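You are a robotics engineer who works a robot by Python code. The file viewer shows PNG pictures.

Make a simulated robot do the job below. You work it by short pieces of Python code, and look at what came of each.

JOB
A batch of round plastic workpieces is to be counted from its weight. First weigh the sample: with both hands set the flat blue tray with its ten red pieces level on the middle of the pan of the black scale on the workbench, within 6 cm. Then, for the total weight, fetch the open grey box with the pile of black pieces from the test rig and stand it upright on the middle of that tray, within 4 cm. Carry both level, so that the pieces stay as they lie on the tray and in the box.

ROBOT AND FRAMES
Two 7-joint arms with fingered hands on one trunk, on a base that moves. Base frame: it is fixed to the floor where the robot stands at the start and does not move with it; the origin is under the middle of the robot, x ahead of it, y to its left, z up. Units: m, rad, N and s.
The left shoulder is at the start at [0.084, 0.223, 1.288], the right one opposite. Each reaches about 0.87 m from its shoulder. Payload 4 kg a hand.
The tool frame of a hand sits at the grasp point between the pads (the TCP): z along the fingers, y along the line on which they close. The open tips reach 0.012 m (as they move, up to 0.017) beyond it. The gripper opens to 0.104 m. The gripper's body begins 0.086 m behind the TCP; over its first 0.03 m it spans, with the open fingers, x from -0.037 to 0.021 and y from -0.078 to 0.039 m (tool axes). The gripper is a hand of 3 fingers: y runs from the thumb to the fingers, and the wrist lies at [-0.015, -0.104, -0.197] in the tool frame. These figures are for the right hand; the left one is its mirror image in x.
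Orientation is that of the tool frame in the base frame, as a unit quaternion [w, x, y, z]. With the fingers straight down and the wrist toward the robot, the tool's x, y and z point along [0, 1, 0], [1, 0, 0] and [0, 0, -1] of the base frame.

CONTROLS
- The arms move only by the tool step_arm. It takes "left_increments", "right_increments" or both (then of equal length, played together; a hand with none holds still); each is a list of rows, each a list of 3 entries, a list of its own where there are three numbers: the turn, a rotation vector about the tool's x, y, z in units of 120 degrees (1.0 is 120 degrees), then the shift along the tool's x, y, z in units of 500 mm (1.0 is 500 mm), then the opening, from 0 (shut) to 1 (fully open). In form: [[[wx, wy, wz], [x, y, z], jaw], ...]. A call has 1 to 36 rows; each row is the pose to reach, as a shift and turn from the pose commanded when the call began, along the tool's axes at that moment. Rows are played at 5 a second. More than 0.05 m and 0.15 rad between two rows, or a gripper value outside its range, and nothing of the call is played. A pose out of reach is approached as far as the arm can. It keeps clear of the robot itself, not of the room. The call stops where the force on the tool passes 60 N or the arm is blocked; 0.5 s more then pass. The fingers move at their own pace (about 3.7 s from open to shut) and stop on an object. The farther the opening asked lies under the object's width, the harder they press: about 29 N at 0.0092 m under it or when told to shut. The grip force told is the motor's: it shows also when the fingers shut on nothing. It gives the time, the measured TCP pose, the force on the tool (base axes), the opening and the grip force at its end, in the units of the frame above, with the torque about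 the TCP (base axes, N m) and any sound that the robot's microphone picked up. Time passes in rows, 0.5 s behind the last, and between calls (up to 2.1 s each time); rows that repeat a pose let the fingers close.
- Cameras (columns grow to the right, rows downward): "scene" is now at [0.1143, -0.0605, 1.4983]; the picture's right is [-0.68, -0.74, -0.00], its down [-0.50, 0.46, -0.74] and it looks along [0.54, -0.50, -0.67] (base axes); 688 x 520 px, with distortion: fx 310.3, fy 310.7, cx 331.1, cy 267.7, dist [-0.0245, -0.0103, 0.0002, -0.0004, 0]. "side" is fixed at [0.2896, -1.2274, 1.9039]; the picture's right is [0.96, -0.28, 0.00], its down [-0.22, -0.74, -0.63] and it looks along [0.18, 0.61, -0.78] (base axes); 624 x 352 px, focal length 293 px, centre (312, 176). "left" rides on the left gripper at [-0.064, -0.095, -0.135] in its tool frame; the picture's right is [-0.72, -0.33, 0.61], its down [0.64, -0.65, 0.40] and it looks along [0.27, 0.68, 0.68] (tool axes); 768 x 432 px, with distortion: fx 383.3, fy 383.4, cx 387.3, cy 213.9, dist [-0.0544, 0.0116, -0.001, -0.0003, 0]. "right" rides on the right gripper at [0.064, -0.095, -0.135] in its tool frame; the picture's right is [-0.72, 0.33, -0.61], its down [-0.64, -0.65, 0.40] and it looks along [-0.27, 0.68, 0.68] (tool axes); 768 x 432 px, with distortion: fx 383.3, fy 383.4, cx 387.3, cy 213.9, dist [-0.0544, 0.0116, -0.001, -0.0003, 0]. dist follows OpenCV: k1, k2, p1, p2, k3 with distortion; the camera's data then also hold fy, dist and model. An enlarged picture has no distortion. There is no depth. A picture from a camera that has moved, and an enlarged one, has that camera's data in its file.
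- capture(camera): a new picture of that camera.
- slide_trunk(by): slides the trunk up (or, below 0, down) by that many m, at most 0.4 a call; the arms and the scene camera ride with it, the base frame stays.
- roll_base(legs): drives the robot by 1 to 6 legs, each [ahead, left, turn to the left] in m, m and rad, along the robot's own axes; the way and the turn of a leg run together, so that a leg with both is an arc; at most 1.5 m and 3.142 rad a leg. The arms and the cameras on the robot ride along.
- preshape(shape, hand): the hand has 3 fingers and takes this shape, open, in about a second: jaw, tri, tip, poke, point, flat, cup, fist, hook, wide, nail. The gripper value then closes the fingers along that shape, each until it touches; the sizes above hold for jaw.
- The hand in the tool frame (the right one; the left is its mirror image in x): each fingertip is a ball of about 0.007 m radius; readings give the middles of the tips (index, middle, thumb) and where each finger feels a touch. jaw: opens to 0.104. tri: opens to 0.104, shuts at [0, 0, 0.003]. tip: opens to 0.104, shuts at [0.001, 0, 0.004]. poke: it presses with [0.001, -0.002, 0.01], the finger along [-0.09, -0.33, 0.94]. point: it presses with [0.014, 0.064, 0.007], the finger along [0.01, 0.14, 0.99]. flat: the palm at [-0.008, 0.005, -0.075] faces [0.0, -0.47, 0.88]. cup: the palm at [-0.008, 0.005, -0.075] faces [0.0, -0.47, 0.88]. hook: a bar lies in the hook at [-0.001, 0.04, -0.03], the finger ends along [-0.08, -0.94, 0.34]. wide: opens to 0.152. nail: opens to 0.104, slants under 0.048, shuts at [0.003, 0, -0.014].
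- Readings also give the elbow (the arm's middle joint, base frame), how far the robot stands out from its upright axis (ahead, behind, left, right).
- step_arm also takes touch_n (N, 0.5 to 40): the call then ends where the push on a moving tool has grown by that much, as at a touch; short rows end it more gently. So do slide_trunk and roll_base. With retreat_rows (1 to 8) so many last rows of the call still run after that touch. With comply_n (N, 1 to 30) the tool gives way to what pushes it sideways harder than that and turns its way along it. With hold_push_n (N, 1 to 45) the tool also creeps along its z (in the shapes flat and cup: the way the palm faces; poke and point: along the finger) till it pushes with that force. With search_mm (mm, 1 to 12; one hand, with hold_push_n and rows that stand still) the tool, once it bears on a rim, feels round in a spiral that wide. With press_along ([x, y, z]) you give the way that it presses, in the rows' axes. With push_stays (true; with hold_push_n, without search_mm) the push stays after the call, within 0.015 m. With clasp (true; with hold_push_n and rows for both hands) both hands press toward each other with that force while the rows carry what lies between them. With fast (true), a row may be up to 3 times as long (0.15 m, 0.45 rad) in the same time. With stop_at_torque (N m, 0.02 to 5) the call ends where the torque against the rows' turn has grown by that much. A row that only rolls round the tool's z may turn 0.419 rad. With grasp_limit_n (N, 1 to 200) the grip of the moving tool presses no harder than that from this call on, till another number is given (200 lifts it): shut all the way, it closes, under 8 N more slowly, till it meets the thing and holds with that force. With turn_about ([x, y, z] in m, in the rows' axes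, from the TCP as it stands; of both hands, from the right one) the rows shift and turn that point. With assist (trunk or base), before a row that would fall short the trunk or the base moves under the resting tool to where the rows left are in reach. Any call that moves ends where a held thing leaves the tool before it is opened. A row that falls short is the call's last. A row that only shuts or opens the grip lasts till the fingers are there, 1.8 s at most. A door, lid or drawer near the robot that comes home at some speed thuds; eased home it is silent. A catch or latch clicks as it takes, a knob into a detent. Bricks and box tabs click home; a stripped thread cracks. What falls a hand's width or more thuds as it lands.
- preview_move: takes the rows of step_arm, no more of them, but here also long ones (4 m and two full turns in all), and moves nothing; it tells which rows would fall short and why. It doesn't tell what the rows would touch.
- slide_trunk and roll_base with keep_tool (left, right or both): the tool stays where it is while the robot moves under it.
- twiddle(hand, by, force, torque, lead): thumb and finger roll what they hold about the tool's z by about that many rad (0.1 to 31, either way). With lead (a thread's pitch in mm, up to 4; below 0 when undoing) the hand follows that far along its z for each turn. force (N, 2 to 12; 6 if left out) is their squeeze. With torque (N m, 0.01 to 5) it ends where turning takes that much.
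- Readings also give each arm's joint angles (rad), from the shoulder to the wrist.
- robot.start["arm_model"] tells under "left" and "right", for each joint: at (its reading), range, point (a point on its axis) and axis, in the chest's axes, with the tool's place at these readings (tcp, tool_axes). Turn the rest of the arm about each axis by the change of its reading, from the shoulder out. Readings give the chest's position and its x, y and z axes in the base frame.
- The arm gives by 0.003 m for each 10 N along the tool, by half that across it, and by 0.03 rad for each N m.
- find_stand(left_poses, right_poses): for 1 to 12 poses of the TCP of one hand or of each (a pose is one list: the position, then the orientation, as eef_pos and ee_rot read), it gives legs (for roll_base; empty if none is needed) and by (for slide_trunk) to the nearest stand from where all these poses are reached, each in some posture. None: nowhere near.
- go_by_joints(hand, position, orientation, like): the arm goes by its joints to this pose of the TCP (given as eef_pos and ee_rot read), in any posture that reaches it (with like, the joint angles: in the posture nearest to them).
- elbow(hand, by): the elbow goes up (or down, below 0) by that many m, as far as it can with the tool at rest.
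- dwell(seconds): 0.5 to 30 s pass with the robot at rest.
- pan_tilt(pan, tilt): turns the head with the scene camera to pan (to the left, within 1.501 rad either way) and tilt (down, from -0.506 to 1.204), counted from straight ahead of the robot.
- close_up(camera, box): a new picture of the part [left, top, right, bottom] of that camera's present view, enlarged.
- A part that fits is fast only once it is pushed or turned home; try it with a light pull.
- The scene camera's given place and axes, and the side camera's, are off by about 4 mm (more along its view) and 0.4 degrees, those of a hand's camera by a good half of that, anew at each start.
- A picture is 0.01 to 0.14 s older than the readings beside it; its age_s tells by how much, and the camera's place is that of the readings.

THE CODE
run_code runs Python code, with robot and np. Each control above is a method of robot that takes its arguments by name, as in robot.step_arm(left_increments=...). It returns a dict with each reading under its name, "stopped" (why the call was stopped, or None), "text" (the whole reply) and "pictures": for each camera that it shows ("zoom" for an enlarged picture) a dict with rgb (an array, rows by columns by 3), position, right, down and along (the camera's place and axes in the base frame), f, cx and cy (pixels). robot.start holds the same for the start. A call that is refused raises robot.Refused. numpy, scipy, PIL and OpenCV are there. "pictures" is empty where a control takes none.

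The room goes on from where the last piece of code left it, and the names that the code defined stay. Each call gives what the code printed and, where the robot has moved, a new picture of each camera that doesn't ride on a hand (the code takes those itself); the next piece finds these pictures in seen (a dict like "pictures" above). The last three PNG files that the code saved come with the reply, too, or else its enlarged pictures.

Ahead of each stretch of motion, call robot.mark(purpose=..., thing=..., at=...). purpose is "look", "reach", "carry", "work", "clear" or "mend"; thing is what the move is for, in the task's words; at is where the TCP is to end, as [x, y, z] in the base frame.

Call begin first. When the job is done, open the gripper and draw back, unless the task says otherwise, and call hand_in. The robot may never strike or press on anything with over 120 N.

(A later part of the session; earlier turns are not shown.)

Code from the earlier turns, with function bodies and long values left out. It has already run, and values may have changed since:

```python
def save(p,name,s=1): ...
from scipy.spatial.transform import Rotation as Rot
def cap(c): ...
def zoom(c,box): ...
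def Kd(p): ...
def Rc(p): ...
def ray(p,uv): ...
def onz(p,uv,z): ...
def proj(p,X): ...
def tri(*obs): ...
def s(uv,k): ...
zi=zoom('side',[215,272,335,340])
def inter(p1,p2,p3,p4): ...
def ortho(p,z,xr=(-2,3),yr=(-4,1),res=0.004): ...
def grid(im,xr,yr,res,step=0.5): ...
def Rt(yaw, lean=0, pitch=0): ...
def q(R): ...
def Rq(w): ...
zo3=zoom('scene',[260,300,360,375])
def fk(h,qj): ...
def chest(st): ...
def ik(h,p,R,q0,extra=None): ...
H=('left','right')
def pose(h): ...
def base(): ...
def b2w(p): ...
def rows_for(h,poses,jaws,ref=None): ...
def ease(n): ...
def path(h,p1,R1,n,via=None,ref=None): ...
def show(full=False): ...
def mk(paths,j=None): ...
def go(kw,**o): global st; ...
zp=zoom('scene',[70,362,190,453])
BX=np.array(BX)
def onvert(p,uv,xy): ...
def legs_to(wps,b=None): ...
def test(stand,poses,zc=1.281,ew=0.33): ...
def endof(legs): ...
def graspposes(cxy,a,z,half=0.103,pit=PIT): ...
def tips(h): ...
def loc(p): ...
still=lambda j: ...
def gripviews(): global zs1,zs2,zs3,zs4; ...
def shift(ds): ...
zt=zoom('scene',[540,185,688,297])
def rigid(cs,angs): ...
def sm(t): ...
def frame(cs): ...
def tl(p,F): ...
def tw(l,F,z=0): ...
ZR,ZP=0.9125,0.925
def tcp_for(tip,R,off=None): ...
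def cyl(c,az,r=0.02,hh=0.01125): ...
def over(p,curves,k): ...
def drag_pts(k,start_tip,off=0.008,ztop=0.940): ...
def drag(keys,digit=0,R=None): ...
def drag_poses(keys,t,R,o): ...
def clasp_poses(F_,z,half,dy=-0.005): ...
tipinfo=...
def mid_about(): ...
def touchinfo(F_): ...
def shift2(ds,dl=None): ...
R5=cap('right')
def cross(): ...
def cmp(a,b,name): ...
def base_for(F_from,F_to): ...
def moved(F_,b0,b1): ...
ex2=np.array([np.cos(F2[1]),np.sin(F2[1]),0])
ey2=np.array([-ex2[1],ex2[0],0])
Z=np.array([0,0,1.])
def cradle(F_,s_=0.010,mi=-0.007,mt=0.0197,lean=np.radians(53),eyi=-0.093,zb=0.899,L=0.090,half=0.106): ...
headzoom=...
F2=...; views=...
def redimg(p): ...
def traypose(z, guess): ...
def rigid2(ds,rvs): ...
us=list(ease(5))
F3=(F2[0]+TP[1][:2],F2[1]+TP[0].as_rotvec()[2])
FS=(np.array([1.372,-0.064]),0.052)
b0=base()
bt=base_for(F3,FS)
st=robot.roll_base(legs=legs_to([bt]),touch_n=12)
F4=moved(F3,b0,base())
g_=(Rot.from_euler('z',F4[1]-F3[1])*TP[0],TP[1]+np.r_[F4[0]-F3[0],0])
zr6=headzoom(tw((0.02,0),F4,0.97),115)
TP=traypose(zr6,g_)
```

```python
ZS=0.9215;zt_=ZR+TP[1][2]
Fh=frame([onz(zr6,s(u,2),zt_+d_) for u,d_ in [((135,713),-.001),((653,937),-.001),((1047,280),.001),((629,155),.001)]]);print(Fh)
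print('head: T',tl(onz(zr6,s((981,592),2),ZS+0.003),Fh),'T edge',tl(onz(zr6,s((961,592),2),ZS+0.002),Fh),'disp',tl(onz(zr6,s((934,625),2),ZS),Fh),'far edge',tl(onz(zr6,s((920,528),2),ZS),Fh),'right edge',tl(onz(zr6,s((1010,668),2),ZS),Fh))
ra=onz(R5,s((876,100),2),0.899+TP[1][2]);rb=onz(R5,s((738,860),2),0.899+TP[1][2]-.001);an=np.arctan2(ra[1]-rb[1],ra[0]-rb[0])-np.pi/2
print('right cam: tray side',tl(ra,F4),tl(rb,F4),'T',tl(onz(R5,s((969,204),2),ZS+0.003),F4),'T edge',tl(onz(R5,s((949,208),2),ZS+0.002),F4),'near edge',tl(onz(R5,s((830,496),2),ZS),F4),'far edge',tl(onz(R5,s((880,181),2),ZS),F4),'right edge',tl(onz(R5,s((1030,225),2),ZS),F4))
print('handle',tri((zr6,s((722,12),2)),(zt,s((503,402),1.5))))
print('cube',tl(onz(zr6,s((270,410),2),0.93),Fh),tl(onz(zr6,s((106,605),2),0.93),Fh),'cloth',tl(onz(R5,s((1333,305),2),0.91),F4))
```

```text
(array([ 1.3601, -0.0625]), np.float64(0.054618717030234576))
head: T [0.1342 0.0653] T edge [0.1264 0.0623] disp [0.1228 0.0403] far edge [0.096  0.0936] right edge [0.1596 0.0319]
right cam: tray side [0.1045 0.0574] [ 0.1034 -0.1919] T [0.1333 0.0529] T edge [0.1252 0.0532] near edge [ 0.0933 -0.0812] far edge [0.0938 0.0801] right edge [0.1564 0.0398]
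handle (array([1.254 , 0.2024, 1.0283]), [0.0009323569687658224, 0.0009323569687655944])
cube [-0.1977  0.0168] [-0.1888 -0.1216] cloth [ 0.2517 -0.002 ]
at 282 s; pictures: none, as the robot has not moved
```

```python
ex4=np.array([np.cos(F4[1]),np.sin(F4[1]),0]);ey4=np.array([-ex4[1],ex4[0],0]);dxy=ex4*0.013-ey4*0.005
n=13;ds=[dxy*sm(i/8)-Z*0.046*sm(i/n) for i in range(1,n+1)]
go(mk(rigid2(ds,[-ex4*0.003*sm(i/8) for i in range(1,n+1)])));F5=(F4[0]+dxy[:2],F4[1]);tipinfo(F5);touchinfo(F5)
zr6=headzoom(tw((0.02,0),F5,0.93),115);TP=traypose(zr6,(TP[0],TP[1]+ds[-1]));views();save(zr6,'c.png',2)
zb_=zoom('right',[330,30,650,260]);save(zb_,'b.png',2)
```

```text
stopped: None t 284.5 base [1.6673, -0.6824, 1.564] out [0.547, 0.348, 0.614, 0.324] chest [1.6622, -0.6787, 1.2845]
left [1.2817, -0.2009, 0.9319] [0.452, -0.103, 0.883, -0.076] F [0.8, -0.1, -2.0] T [-0.29, 0.03, 0.23] gap 0.0746 grip 0.4
   q [-0.072, 1.307, -0.333, 1.566, 2.314, -0.684, -0.052] elbow [1.1338, -0.5969, 1.1914] tips [[0.0013, 0.0444, 0.0042], [0.0087, -0.0049, -0.049], [-0.003, -0.0445, 0.0046]]
right [1.4806, -0.1964, 0.9309] [-0.454, 0.071, 0.883, -0.095] F [-0.8, 0.4, -2.4] T [-0.26, -0.02, -0.14] gap 0.0722 grip 0.3
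   q [0.496, 0.232, -0.929, 1.723, 0.307, -0.871, 1.658] elbow [1.9259, -0.4359, 1.0161] tips [[-0.0011, 0.0432, 0.0044], [-0.0086, -0.0043, -0.049], [0.0023, -0.0435, 0.0032]]
left_touch [[-0.0036, 0.0448, -0.0058], None, [0.003, -0.0439, -0.0041]]
right_touch [[0.0038, 0.044, -0.0056], None, [-0.0035, -0.0437, -0.006]]
left joints allow a turn about the tool's z of [1.571, -2.793]
right joints allow a turn about the tool's z of [1.396, -6.109]
left [(array([-0.1032, -0.085 ]), 0.9184), (array([-0.0953, -0.1705]), 0.9417)]
right [(array([ 0.0967, -0.0932]), 0.9175), (array([ 0.0875, -0.1762]), 0.941)]
left touch [(array([-0.1084, -0.0827]), 0.9279), None, (array([-0.1058, -0.1705]), 0.9419)]
right touch [(array([ 0.1022, -0.0907]), 0.9269), None, (array([ 0.0983, -0.1773]), 0.9417)]
tray: n 7 rms 0.09 max 0.19 rot deg [ 0.29 -0.12  0.75] shift [0.6517 0.174  0.0273]
at 285 s; pictures: scene, side, a.png, c.png, b.png
```

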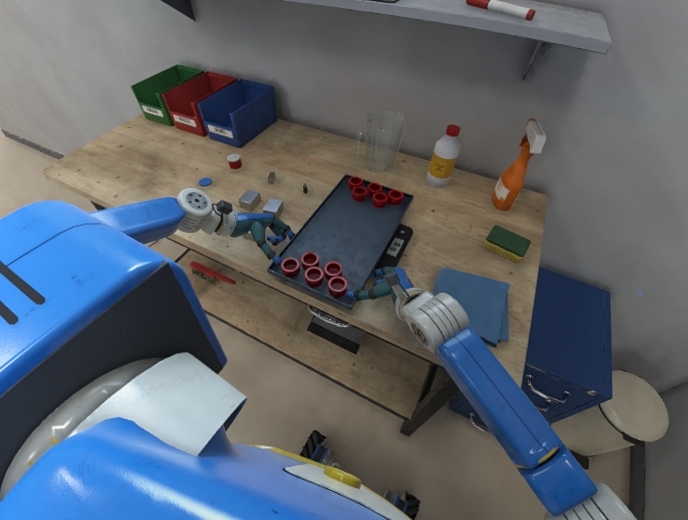

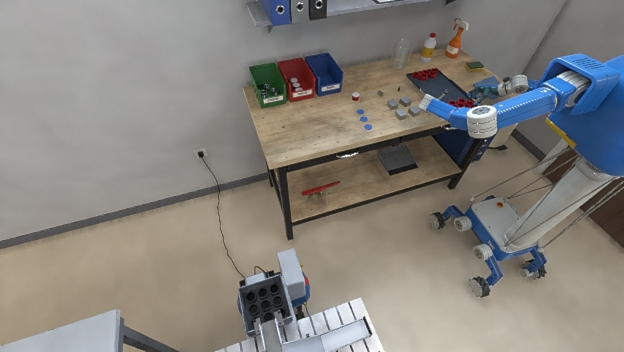

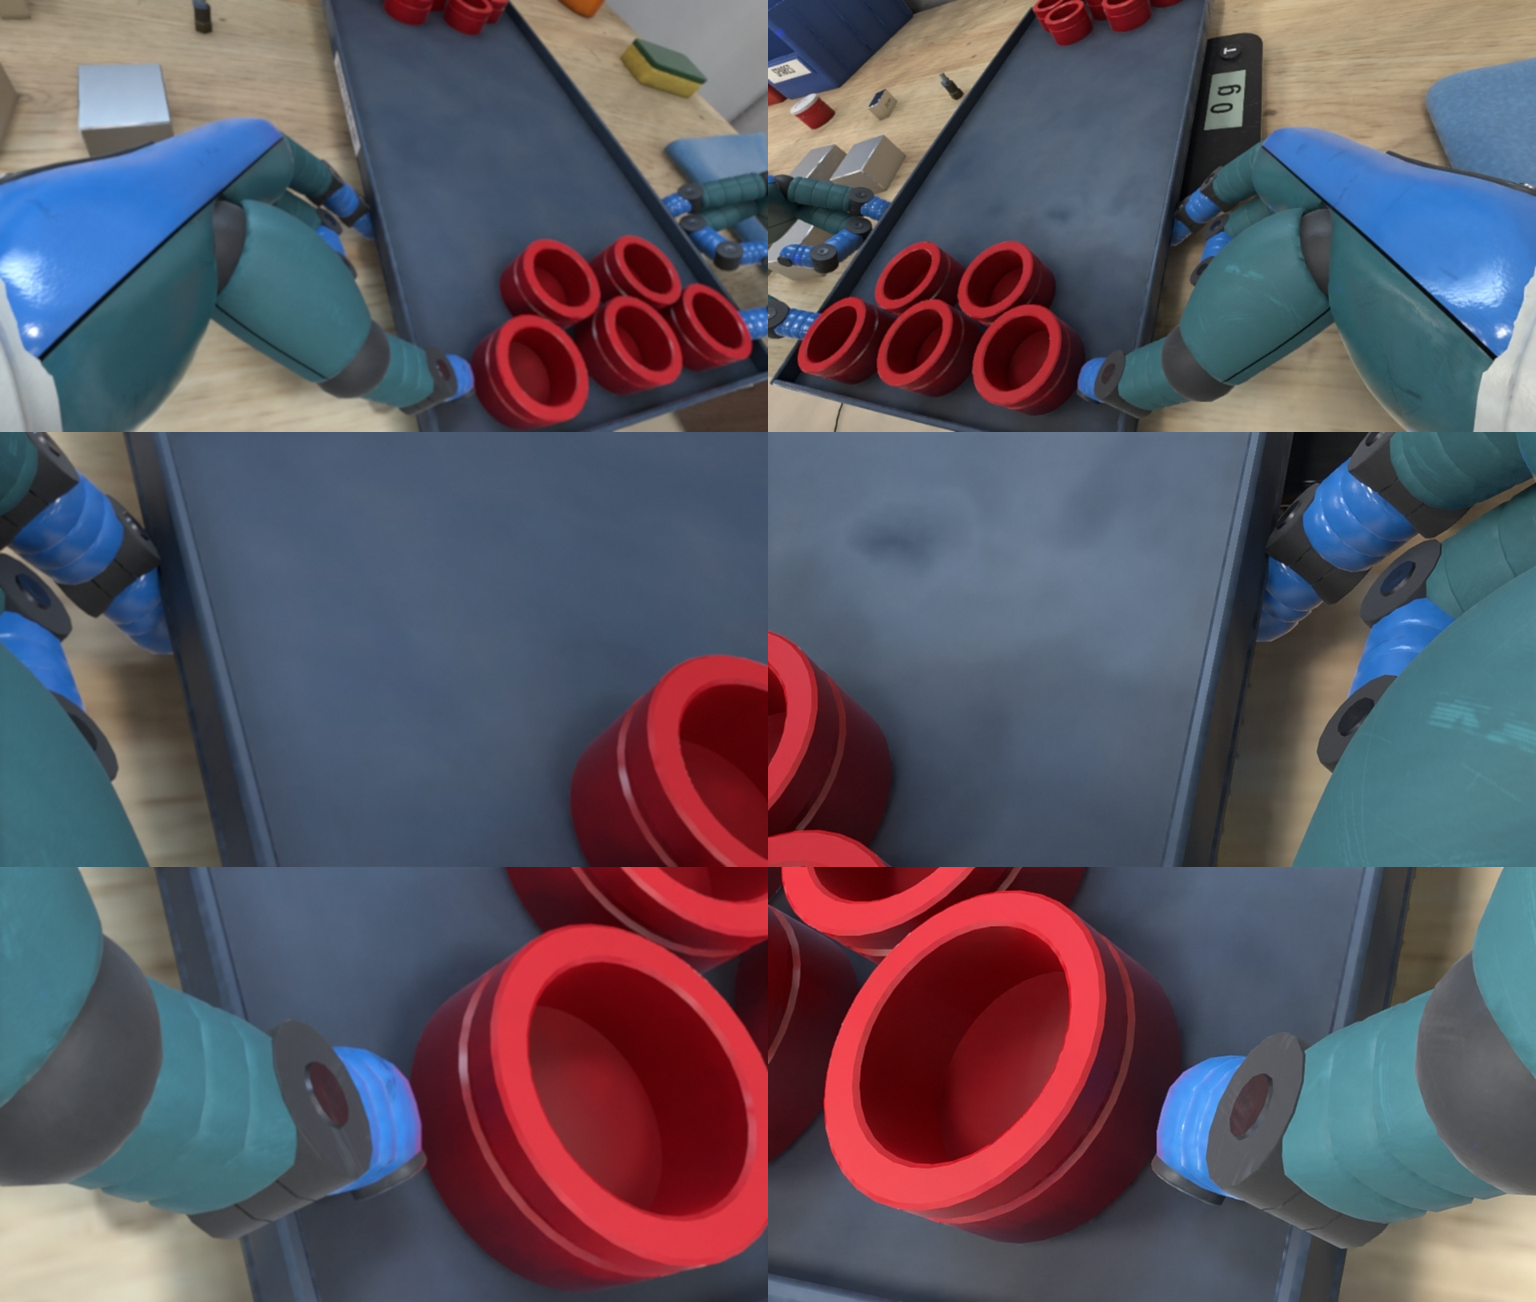

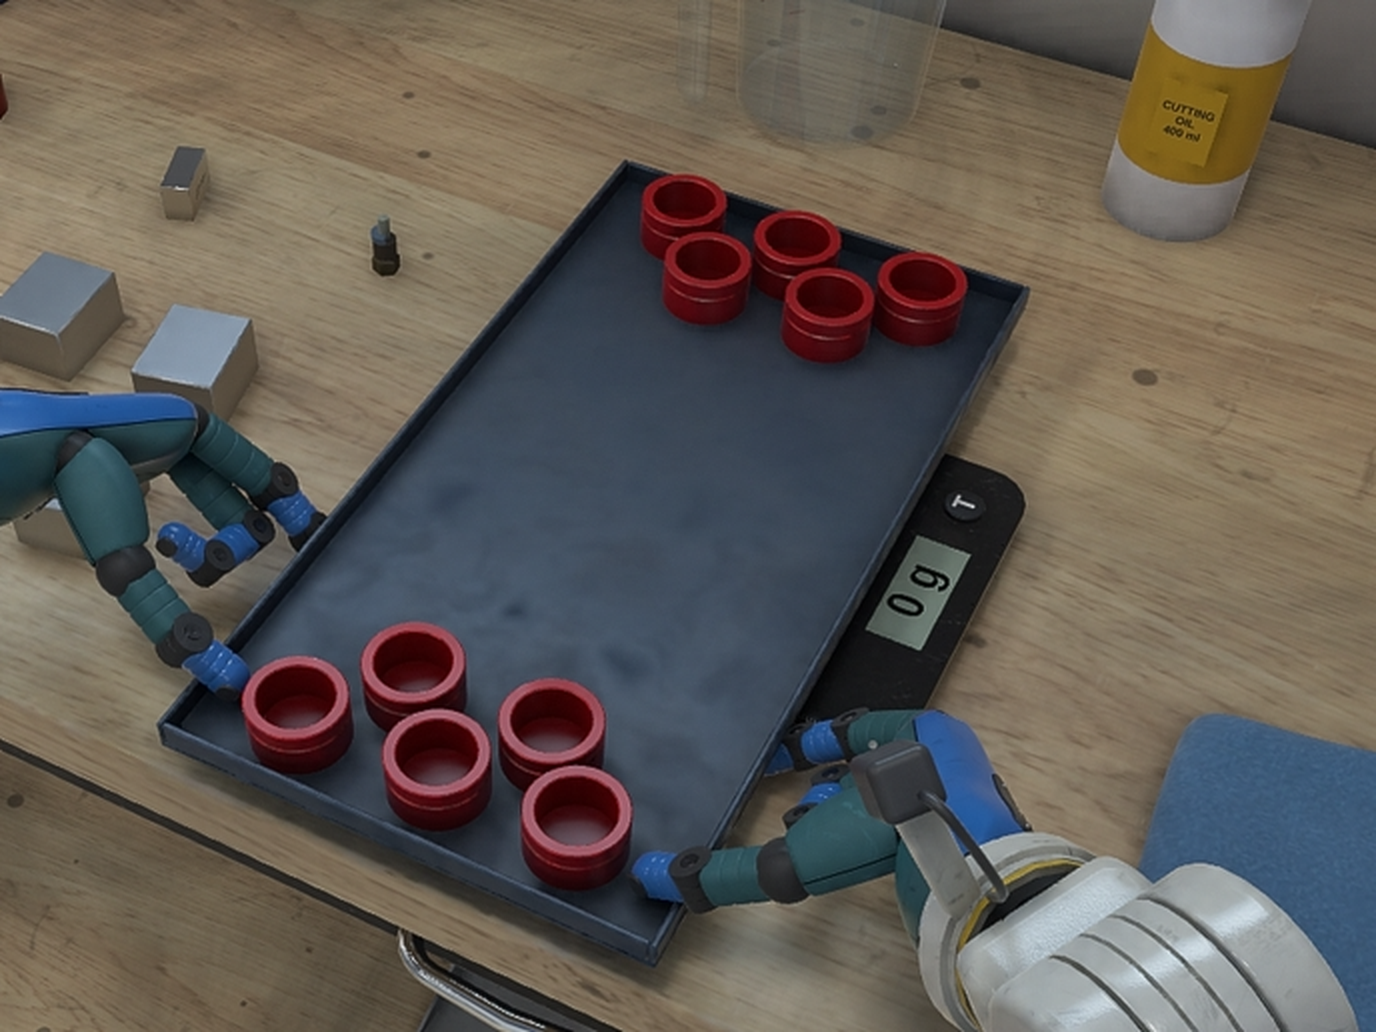

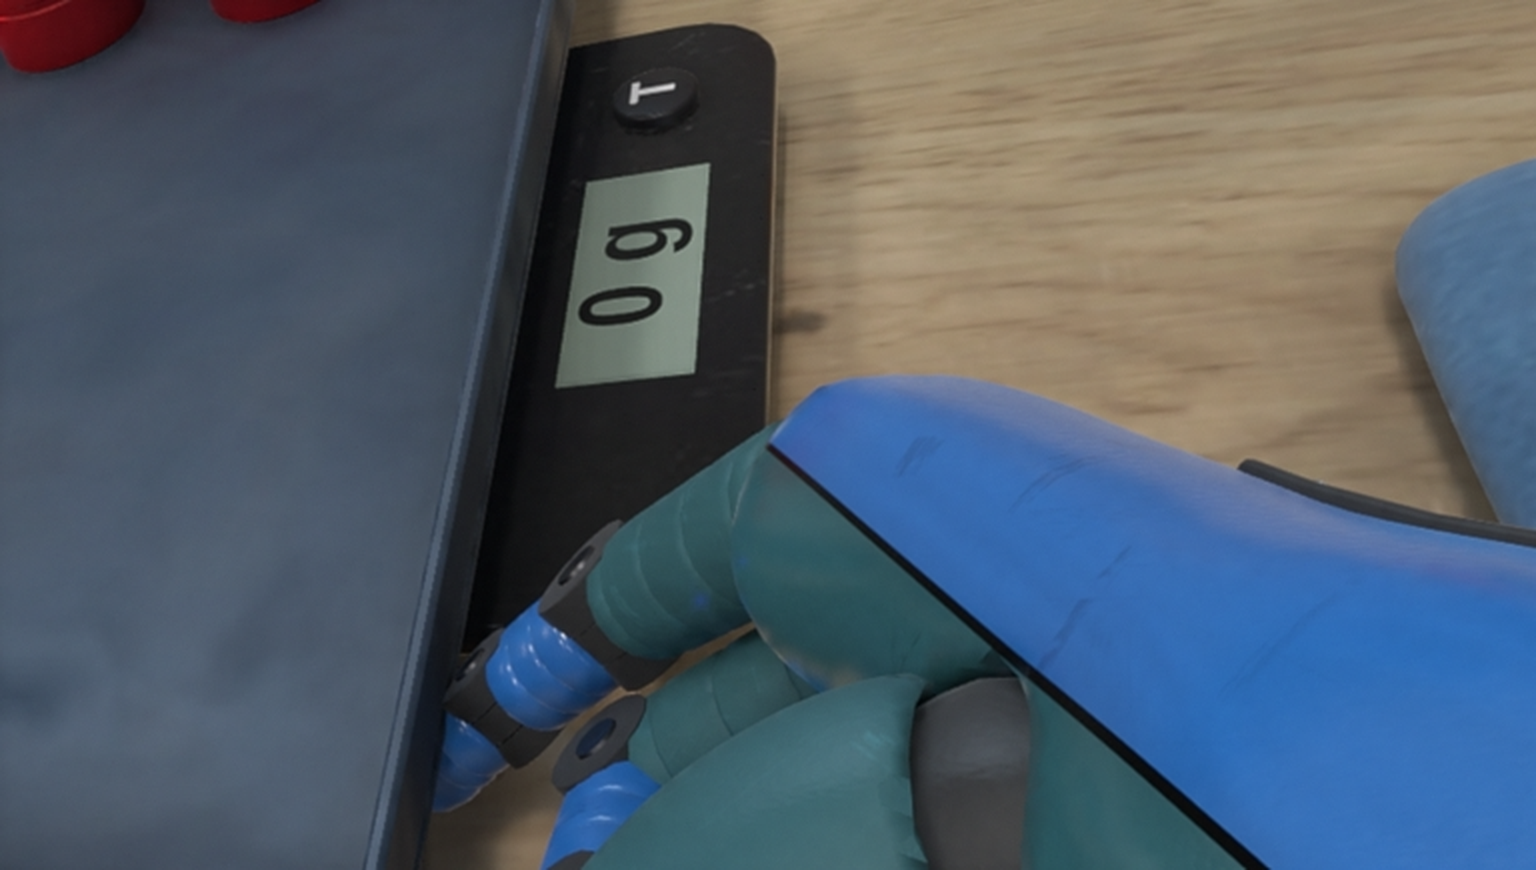

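```python
A_=cradle(F5,s_=.0125,mi=-.006,mt=.0175,zb=ZS+0.0035);B_=cradle(F5,s_=.009,mi=-.0095,mt=.0235,zb=ZS)
piv=tw((0,-0.093),F5,ZS-0.008);Q=Rot.from_rotvec(ex4*0.043);ps={}
for h in H:
    pa,Ra=piv+Q.apply(A_[h][0]-piv),Q*A_[h][1];dp=Ra.inv().apply(B_[h][0]-pa);dr=(Ra.inv()*B_[h][1]).as_rotvec()
    p,R=pose(h);d0=-Z*0.0042-ey4*0.0015
    ps[h]=[(p+d0*u,R) for u in (0.35,0.7,0.9)]+[(p+d0+R.apply(dp*u),R*Rot.from_rotvec(dr*u)) for u in (0.05,0.12,0.2,0.3,0.45,0.62,0.82,1,1,1)]
go(mk(ps));tipinfo(F5);touchinfo(F5)
zr6=headzoom(tw((0.02,0),F5,0.93),115);TP=traypose(zr6,(TP[0],TP[1]-Z*0.005));save(zr6,'c.png',2);views()
```

```text
stopped: None t 287.6 base [1.6673, -0.6824, 1.564] out [0.547, 0.348, 0.613, 0.317] chest [1.6629, -0.6786, 1.2846]
left [1.2792, -0.2023, 0.9295] [0.449, -0.162, 0.87, -0.12] F [-1.3, 0.0, -1.0] T [-0.06, -0.01, 0.02] gap 0.078 grip 0.1
   q [-0.007, 1.37, -0.433, 1.574, 2.269, -0.672, 0.152] elbow [1.1285, -0.5807, 1.2071] tips [[0.0, 0.045, 0.0036], [0.0088, -0.0036, -0.0474], [0.0, -0.0453, 0.0026]]
right [1.4819, -0.1963, 0.9274] [-0.448, 0.13, 0.874, -0.138] F [0.5, 0.0, -0.9] T [0.04, 0.01, 0.0] gap 0.0753 grip 0.0
   q [0.51, 0.208, -0.901, 1.705, 0.372, -0.97, 1.724] elbow [1.9202, -0.4337, 1.0164] tips [[0.0004, 0.0443, 0.0039], [-0.0093, -0.0036, -0.0473], [0.0003, -0.0447, 0.0024]]
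left_mean force [-0.57, -0.3, -1.07]
left_touch [[-0.0057, 0.0442, -0.0006], None, None]
right_mean force [0.13, -0.17, -0.27]
left joints allow a turn about the tool's z of [1.571, -2.443]
right joints allow a turn about the tool's z of [1.571, -5.585]
left [(array([-0.1084, -0.0875]), 0.9115), (array([-0.0983, -0.1711]), 0.9441)]
right [(array([ 0.1004, -0.0939]), 0.9097), (array([ 0.0877, -0.1757]), 0.9423)]
left touch [(array([-0.1085, -0.0857]), 0.9184), None, None]
right touch []
tray: n 7 rms 0.13 max 0.26 rot deg [ 0.08 -0.04  0.76] shift [0.6526 0.173  0.0178]
at 288 s; pictures: scene, side, c.png, a.png
```

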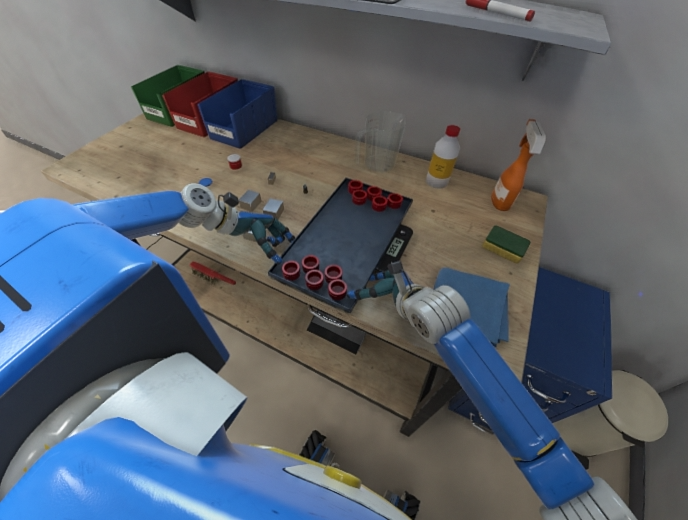

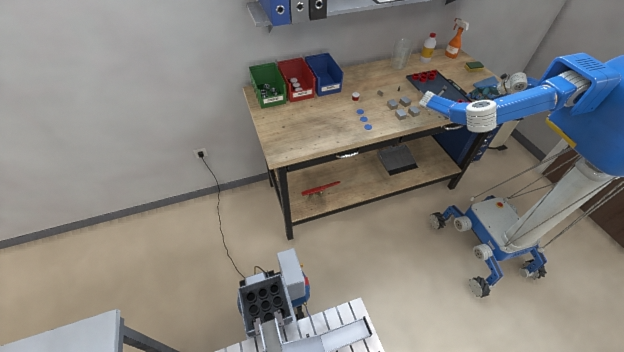

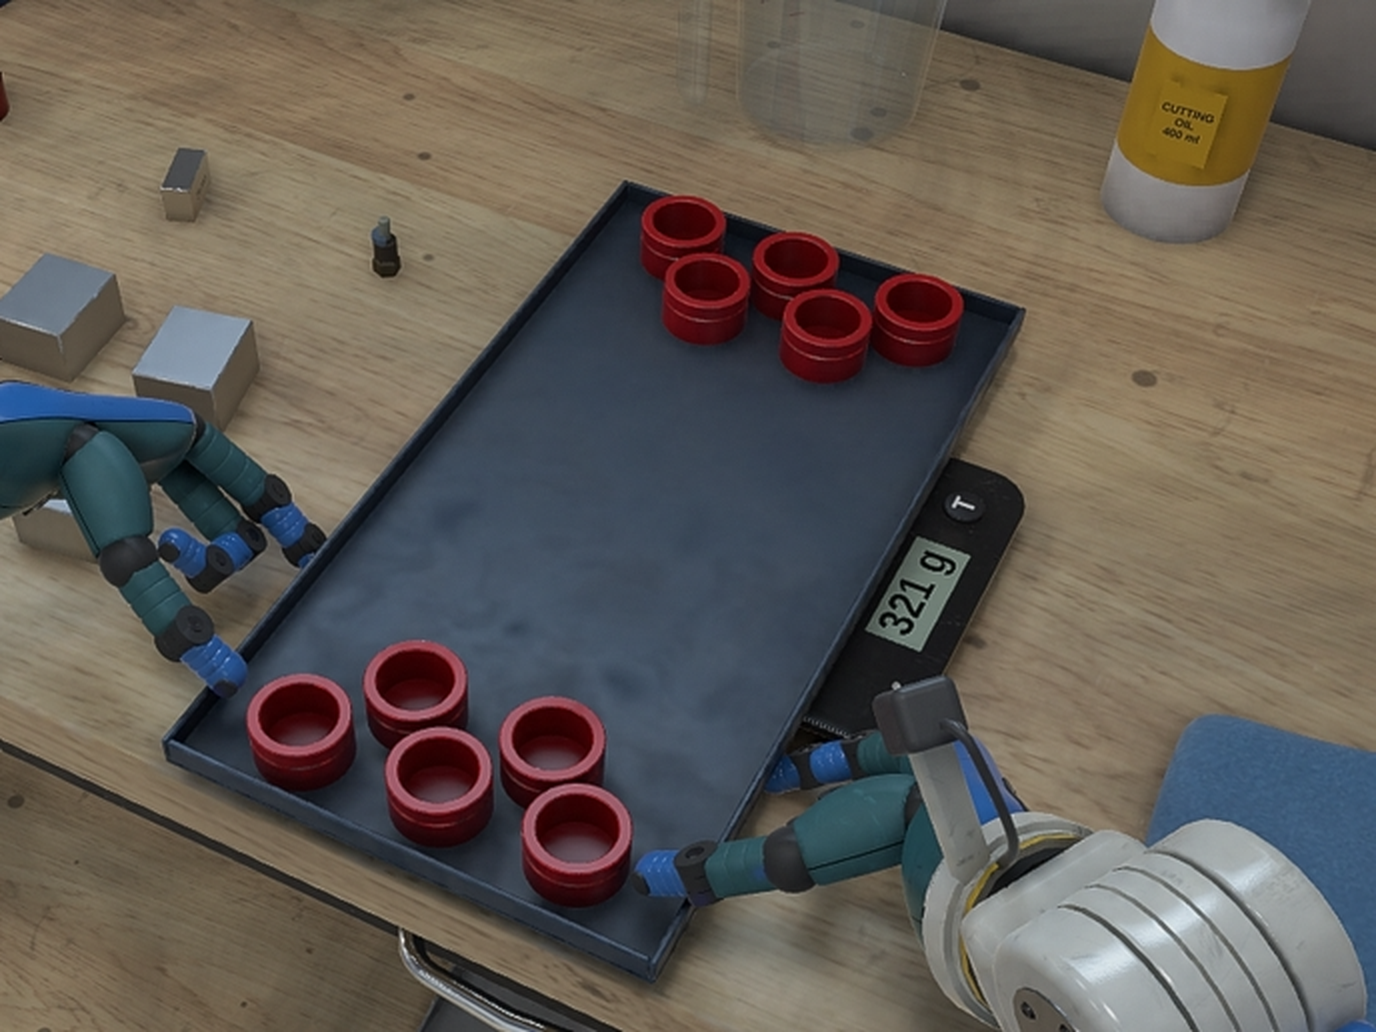

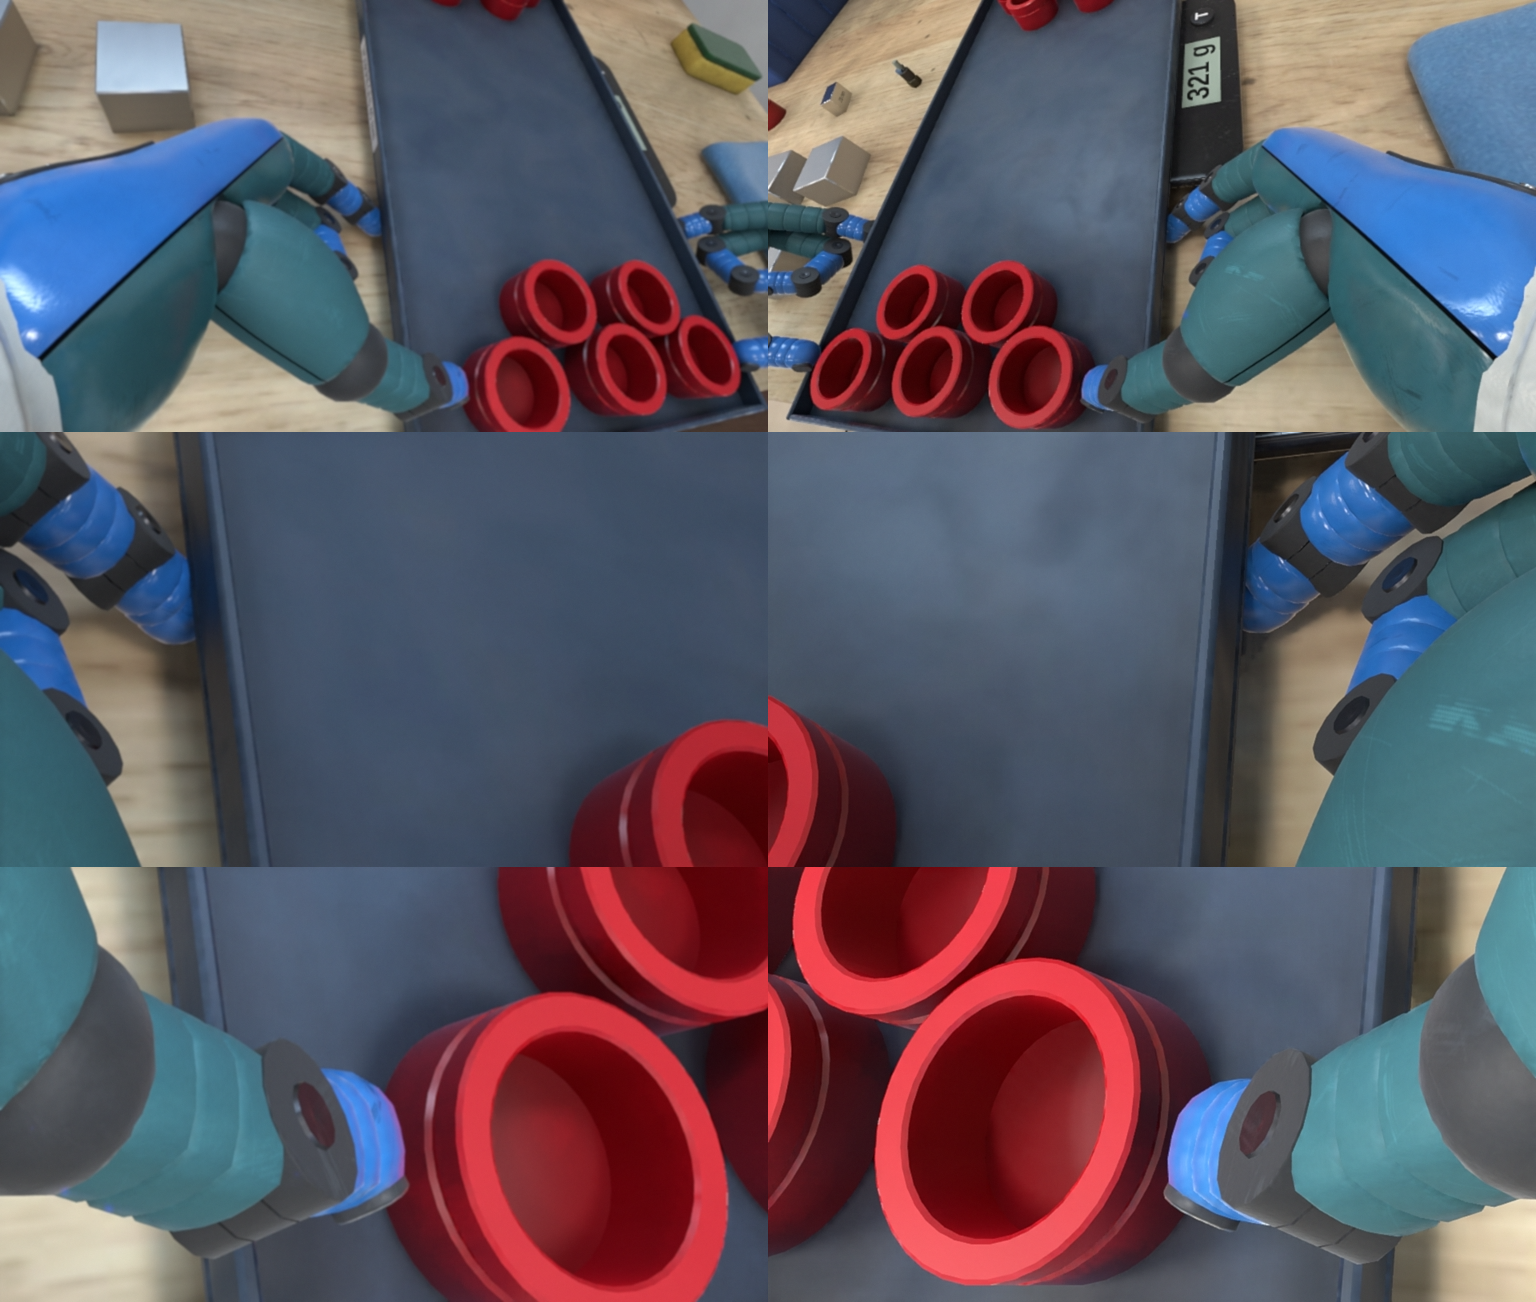

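```python
robot.mark(purpose="clear",thing="flat blue tray on the scale",at=[1.525,-0.205,1.0])
ps={}
for h,sg in (('left',-1),('right',1)):
    p,R=pose(h)
    ps[h]=[(p+sg*ex4*o+Z*z-ey4*b,R) for o,z,b in [(.002,-.0005,0),(.006,0,0.001),(.012,.002,.002),(.020,.007,.003),(.029,.017,.005),(.037,.034,.007),(.042,.053,.009),(.044,.067,.01),(.045,.072,.01)]]
go(mk(ps));st=robot.dwell(seconds=1.5)
zr7=headzoom(tw((0.02,0),F5,0.93),115);TP=traypose(zr7,TP);save(zr7,'c.png',2)
zs7=zoom('side',[390,55,494,114]);save(zs7,'b.png',2)
```

```text
stopped: None t 290.2 base [1.6673, -0.6824, 1.564] out [0.54, 0.348, 0.649, 0.359] chest [1.6633, -0.6789, 1.2842]
left [1.2357, -0.214, 0.9992] [0.449, -0.162, 0.87, -0.12] F [-0.4, 0.5, -0.1] T [0.0, 0.0, 0.02] gap 0.0781 grip 0.1
   q [-0.147, 1.534, -0.248, 1.581, 2.443, -0.782, 0.099] elbow [1.1225, -0.5992, 1.2634] tips [[0.0, 0.045, 0.0036], [0.0088, -0.0036, -0.0474], [0.0, -0.0453, 0.0026]]
right [1.5294, -0.2028, 0.9991] [-0.448, 0.13, 0.874, -0.138] F [-0.2, 0.5, 0.7] T [-0.01, 0.02, -0.01] gap 0.0752 grip 0.0
   q [0.531, 0.332, -0.81, 1.962, 0.482, -1.157, 1.742] elbow [1.957, -0.4236, 1.0317] tips [[0.0004, 0.0443, 0.0039], [-0.0093, -0.0036, -0.0473], [0.0003, -0.0447, 0.0024]]
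left joints allow a turn about the tool's z of [1.571, -2.269]
right joints allow a turn about the tool's z of [1.92, -6.283]
tray: n 7 rms 0.08 max 0.14 rot deg [ 0.13 -0.02  0.77] shift [0.6526 0.1736 0.0173]
at 292 s; pictures: scene, side, c.png, b.png
```

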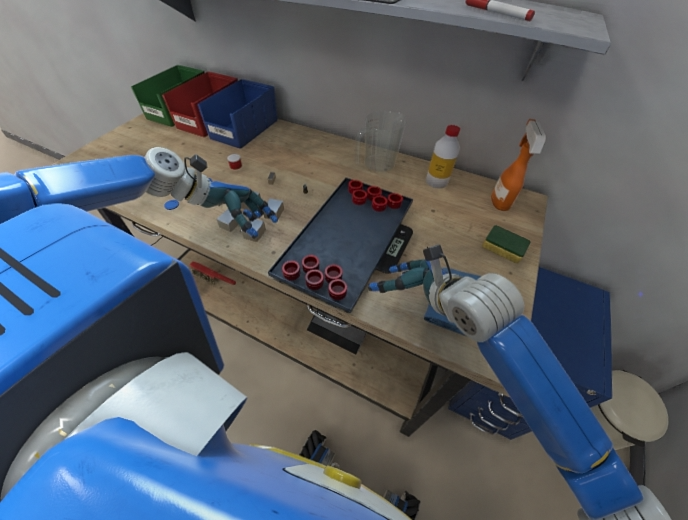

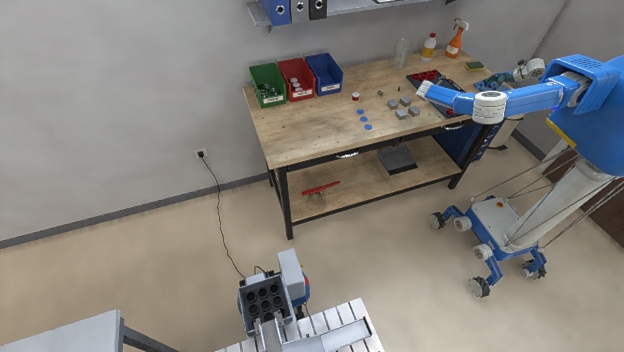

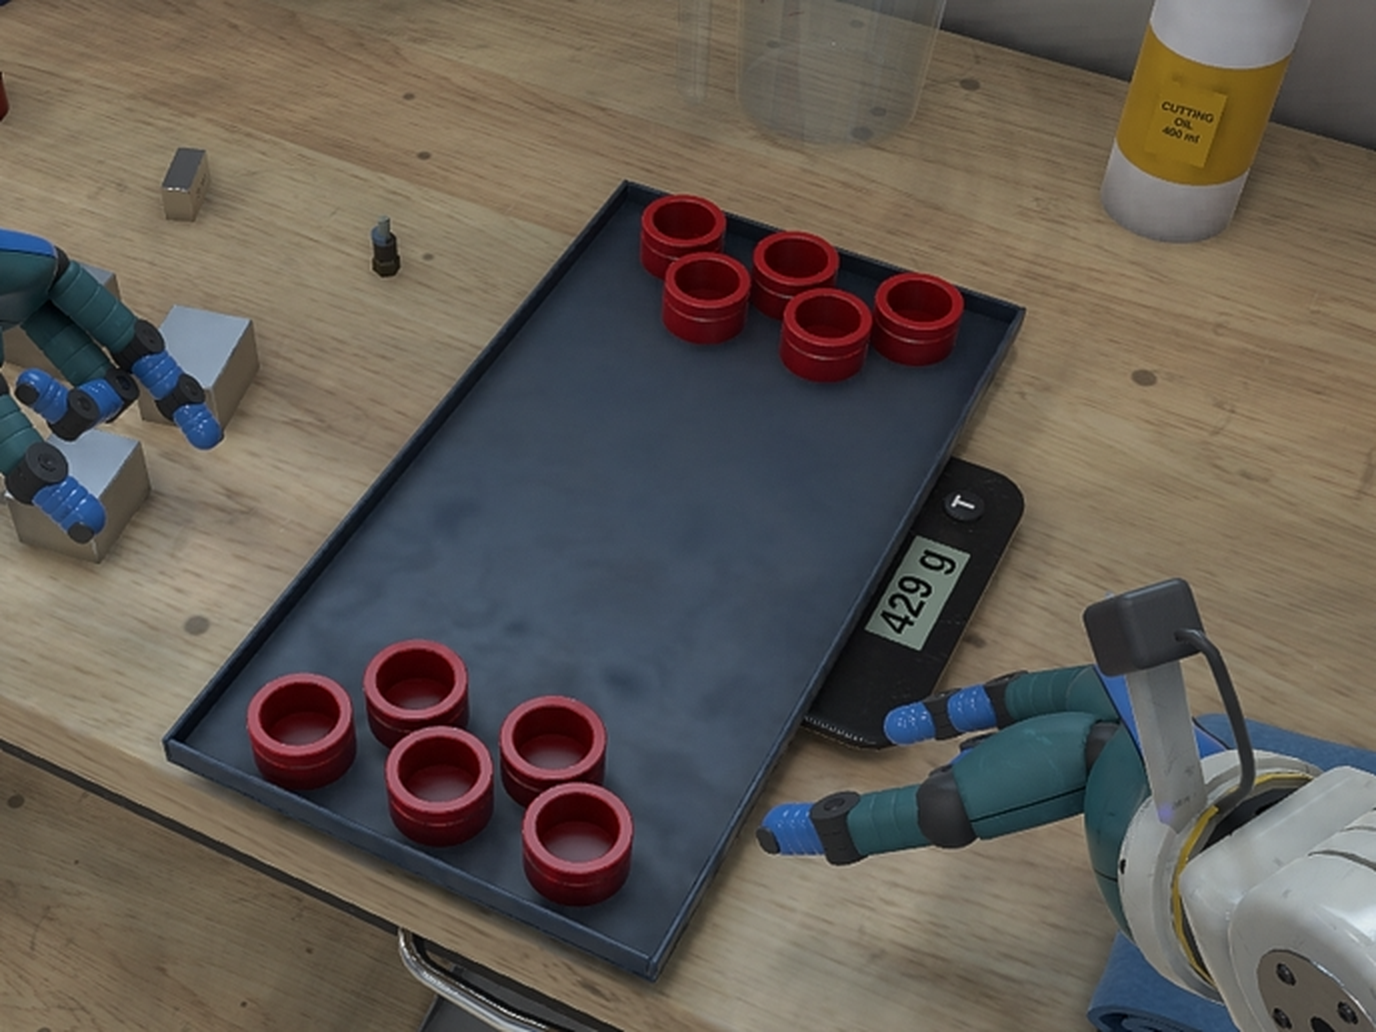

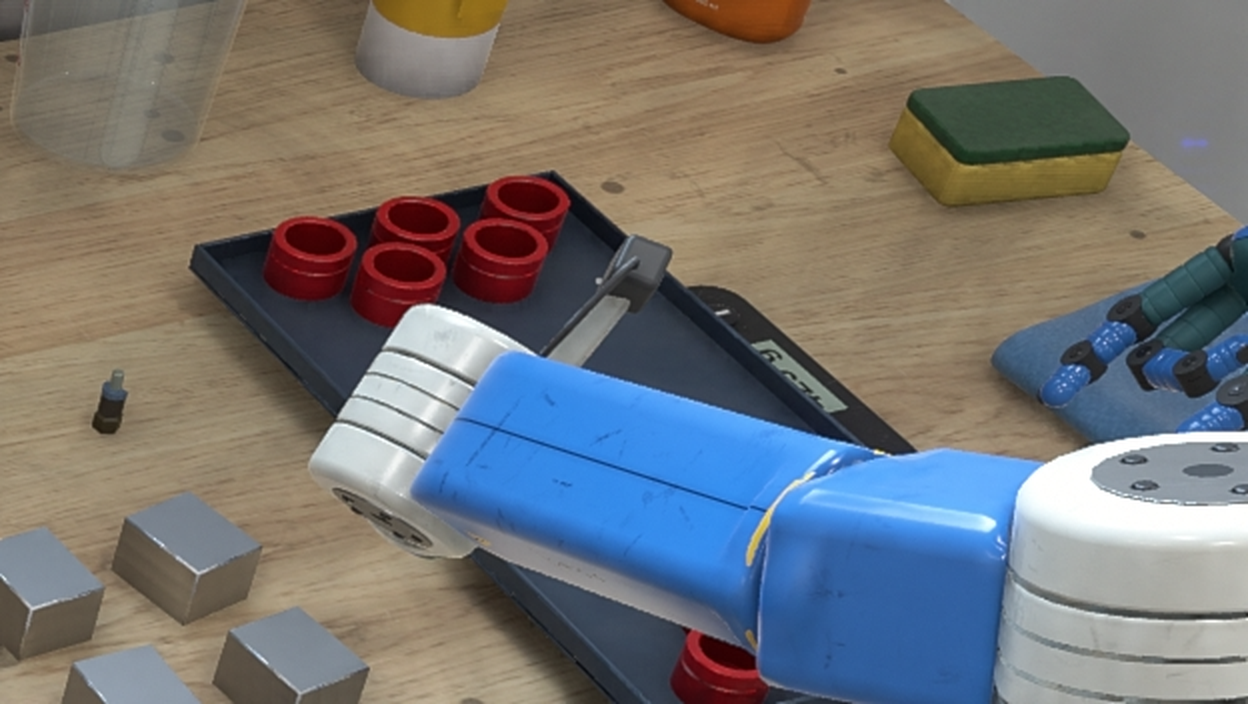

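```python
ZS=0.917
FT=frame([onz(zr7,s(u,2),ZS+0.013) for u in [(163,741),(653,964),(1026,310),(625,180)]]);print(FT)
fe=tl(onz(zr7,s((965,462),2),ZS),FT);ne=tl(onz(zr7,s((825,735),2),ZS-0.002),FT);re_=tl(onz(zr7,s((985,600),2),ZS),FT)
print(fe,ne,re_,'pan middle in tray frame',re_[0]-0.109,(fe[1]+ne[1])/2)
print('black piece top',tri((zp,s((762,475),2)),(zi,s((526,336),2))),tri((zp,s((700,338),2)),(zo3,s((325,497),1.5))))
print('conveyor end',tri((zp,s((792,52),2)),(zo3,s((392,272),1.5))))
FB=(BX.mean(0)[:2],0.05)
def boxposes(FB_,z,leanR=np.radians(22),leanL=np.radians(0),stag=0.006,half=0.078):
    a=FB_[1]+np.pi;out={}
    for h,l,le in (('left',(half,-stag),-leanL),('right',(-half,stag),leanR)):
        R=Rt(a,le);out[h]=(tw(l,FB_,z)-R.apply([0,-0.0005,0.003]),R)
    return out
def to_cur(poses,stand,dz=0):
    b=base();Q=Rot.from_euler('z',b[2]-stand[2])
    return {h:(Q.apply(p-[stand[0],stand[1],0])+[b[0],b[1],dz],Q*R) for h,(p,R) in poses.items()}
gs=[boxposes(FB,0.812),boxposes(FB,0.87),boxposes((FB[0]+[0,0.05],FB[1]),0.825)]
r=robot.find_stand(**{h+'_poses':[list(map(float,g[h][0]))+q(g[h][1]) for g in gs] for h in H});print(r['text'],endof(r['legs']) if r.get('legs') else None)
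for stand,tr in [((0.83,-0.66,np.radians(205)),0.10),((0.85,-0.68,np.radians(200)),0.10),((0.85,-0.68,np.radians(200)),0.15),((0.87,-0.72,np.radians(200)),0.15)]:
    print(stand,tr);test(stand,gs[0],1.283-tr)
    seq=[to_cur(g,stand,tr) for g in [gs[1],gs[0],gs[2]]]
    print(robot.preview_move(**mk({h:[g[h] for g in seq] for h in H},0.3))['text'].split('\nleft fingertips')[0])
```

```text
(array([ 1.3732, -0.0675]), np.float64(0.05496074682434604))
[0.1121 0.103 ] [ 0.1155 -0.0667] [0.1475 0.0289] pan middle in tray frame 0.0385077654524479 0.018178392165144233
black piece top (array([ 0.2136, -0.8885,  0.7965]), [0.00231938566751041, 0.0023193856675104638]) (array([ 0.2579, -0.9314,  0.7977]), [0.0010881894357406582, 0.0010881894357409212])
conveyor end (array([ 0.2391, -0.9717,  0.8634]), [0.00012743539696920964, 0.00012743539696917012])
legs: [[0.0, 0.975, 0.0], [0.0, 0.0, 1.571]]
by: -0.4 [ 0.6923 -0.6758  3.135 ]
(0.83, -0.66, np.float64(3.5779249665883754)) 0.1
left [ 0.4686 -0.0071 -0.4019  1.5892  0.084  -1.3554  0.1907] 0.0 0.0 elbow(rob) [ 0.2386  0.1993 -0.2741] wrist [ 0.4949  0.0351 -0.1708]
right [ 0.632  -0.0056 -0.0216  1.2209 -0.0378 -1.0909  0.7422] 0.0 0.0 elbow(rob) [ 0.285  -0.1964 -0.2412] wrist [ 0.5957 -0.1312 -0.191 ]
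every row is in reach
(0.85, -0.68, np.float64(3.490658503988659)) 0.1
left [ 0.4664  0.0121 -0.367   1.5914  0.0568 -1.362   0.235 ] 0.0 0.0 elbow(rob) [ 0.2394  0.2065 -0.2742] wrist [ 0.5019  0.0525 -0.1708]
right [ 0.7312 -0.0081 -0.0635  1.0641  0.0234 -1.021   0.7195] 0.0 0.0 elbow(rob) [ 0.3077 -0.1877 -0.2197] wrist [ 0.6168 -0.1044 -0.191 ]
every row is in reach
(0.85, -0.68, np.float64(3.490658503988659)) 0.15
left [ 0.536   0.0315 -0.3587  1.6685  0.0947 -1.4934  0.2585] 0.0 0.0 elbow(rob) [ 0.2593  0.2091 -0.262 ] wrist [ 0.5019  0.0525 -0.1208]
right [ 0.7621  0.0122 -0.07    1.1707  0.0455 -1.1555  0.7296] 0.0 0.0 elbow(rob) [ 0.3157 -0.1916 -0.2121] wrist [ 0.6168 -0.1044 -0.141 ]
every row is in reach
(0.87, -0.72, np.float64(3.490658503988659)) 0.15
left [ 0.5995 -0.0331 -0.4074  1.566   0.0486 -1.4666  0.3226] 0.0 0.0 elbow(rob) [ 0.2713  0.1838 -0.2506] wrist [ 0.507   0.0081 -0.1208]
right [ 0.7445  0.0729 -0.0236  1.1858  0.1122 -1.1563  0.6531] 0.0 0.0 elbow(rob) [ 0.3156 -0.2132 -0.2139] wrist [ 0.6219 -0.1488 -0.141 ]
every row is in reach
at 292 s; pictures: scene, side
```

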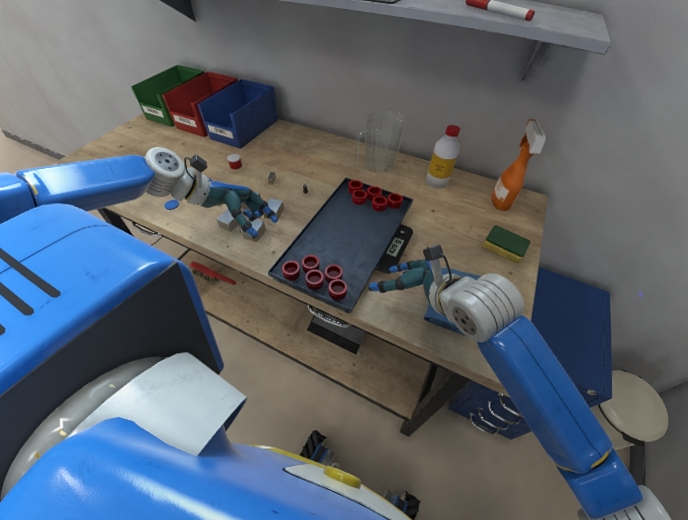

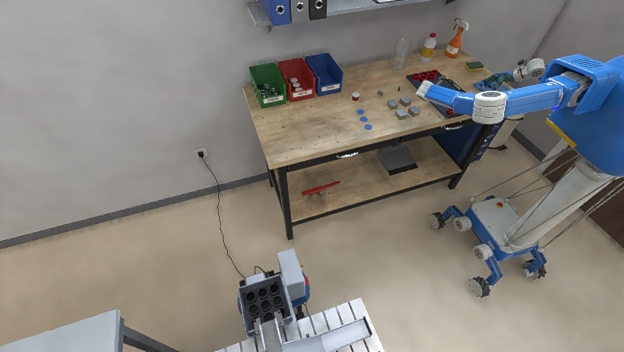

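```python
S=cap('side');save(S,'a.png',2)
Hc=cap('scene');save(Hc,'b.png',1.5)
save(zp,'c.png',1)
print(S['position'])
```

```text
[ 0.2896 -1.2274  1.9039]
at 292 s; pictures: a.png, b.png, c.png
```

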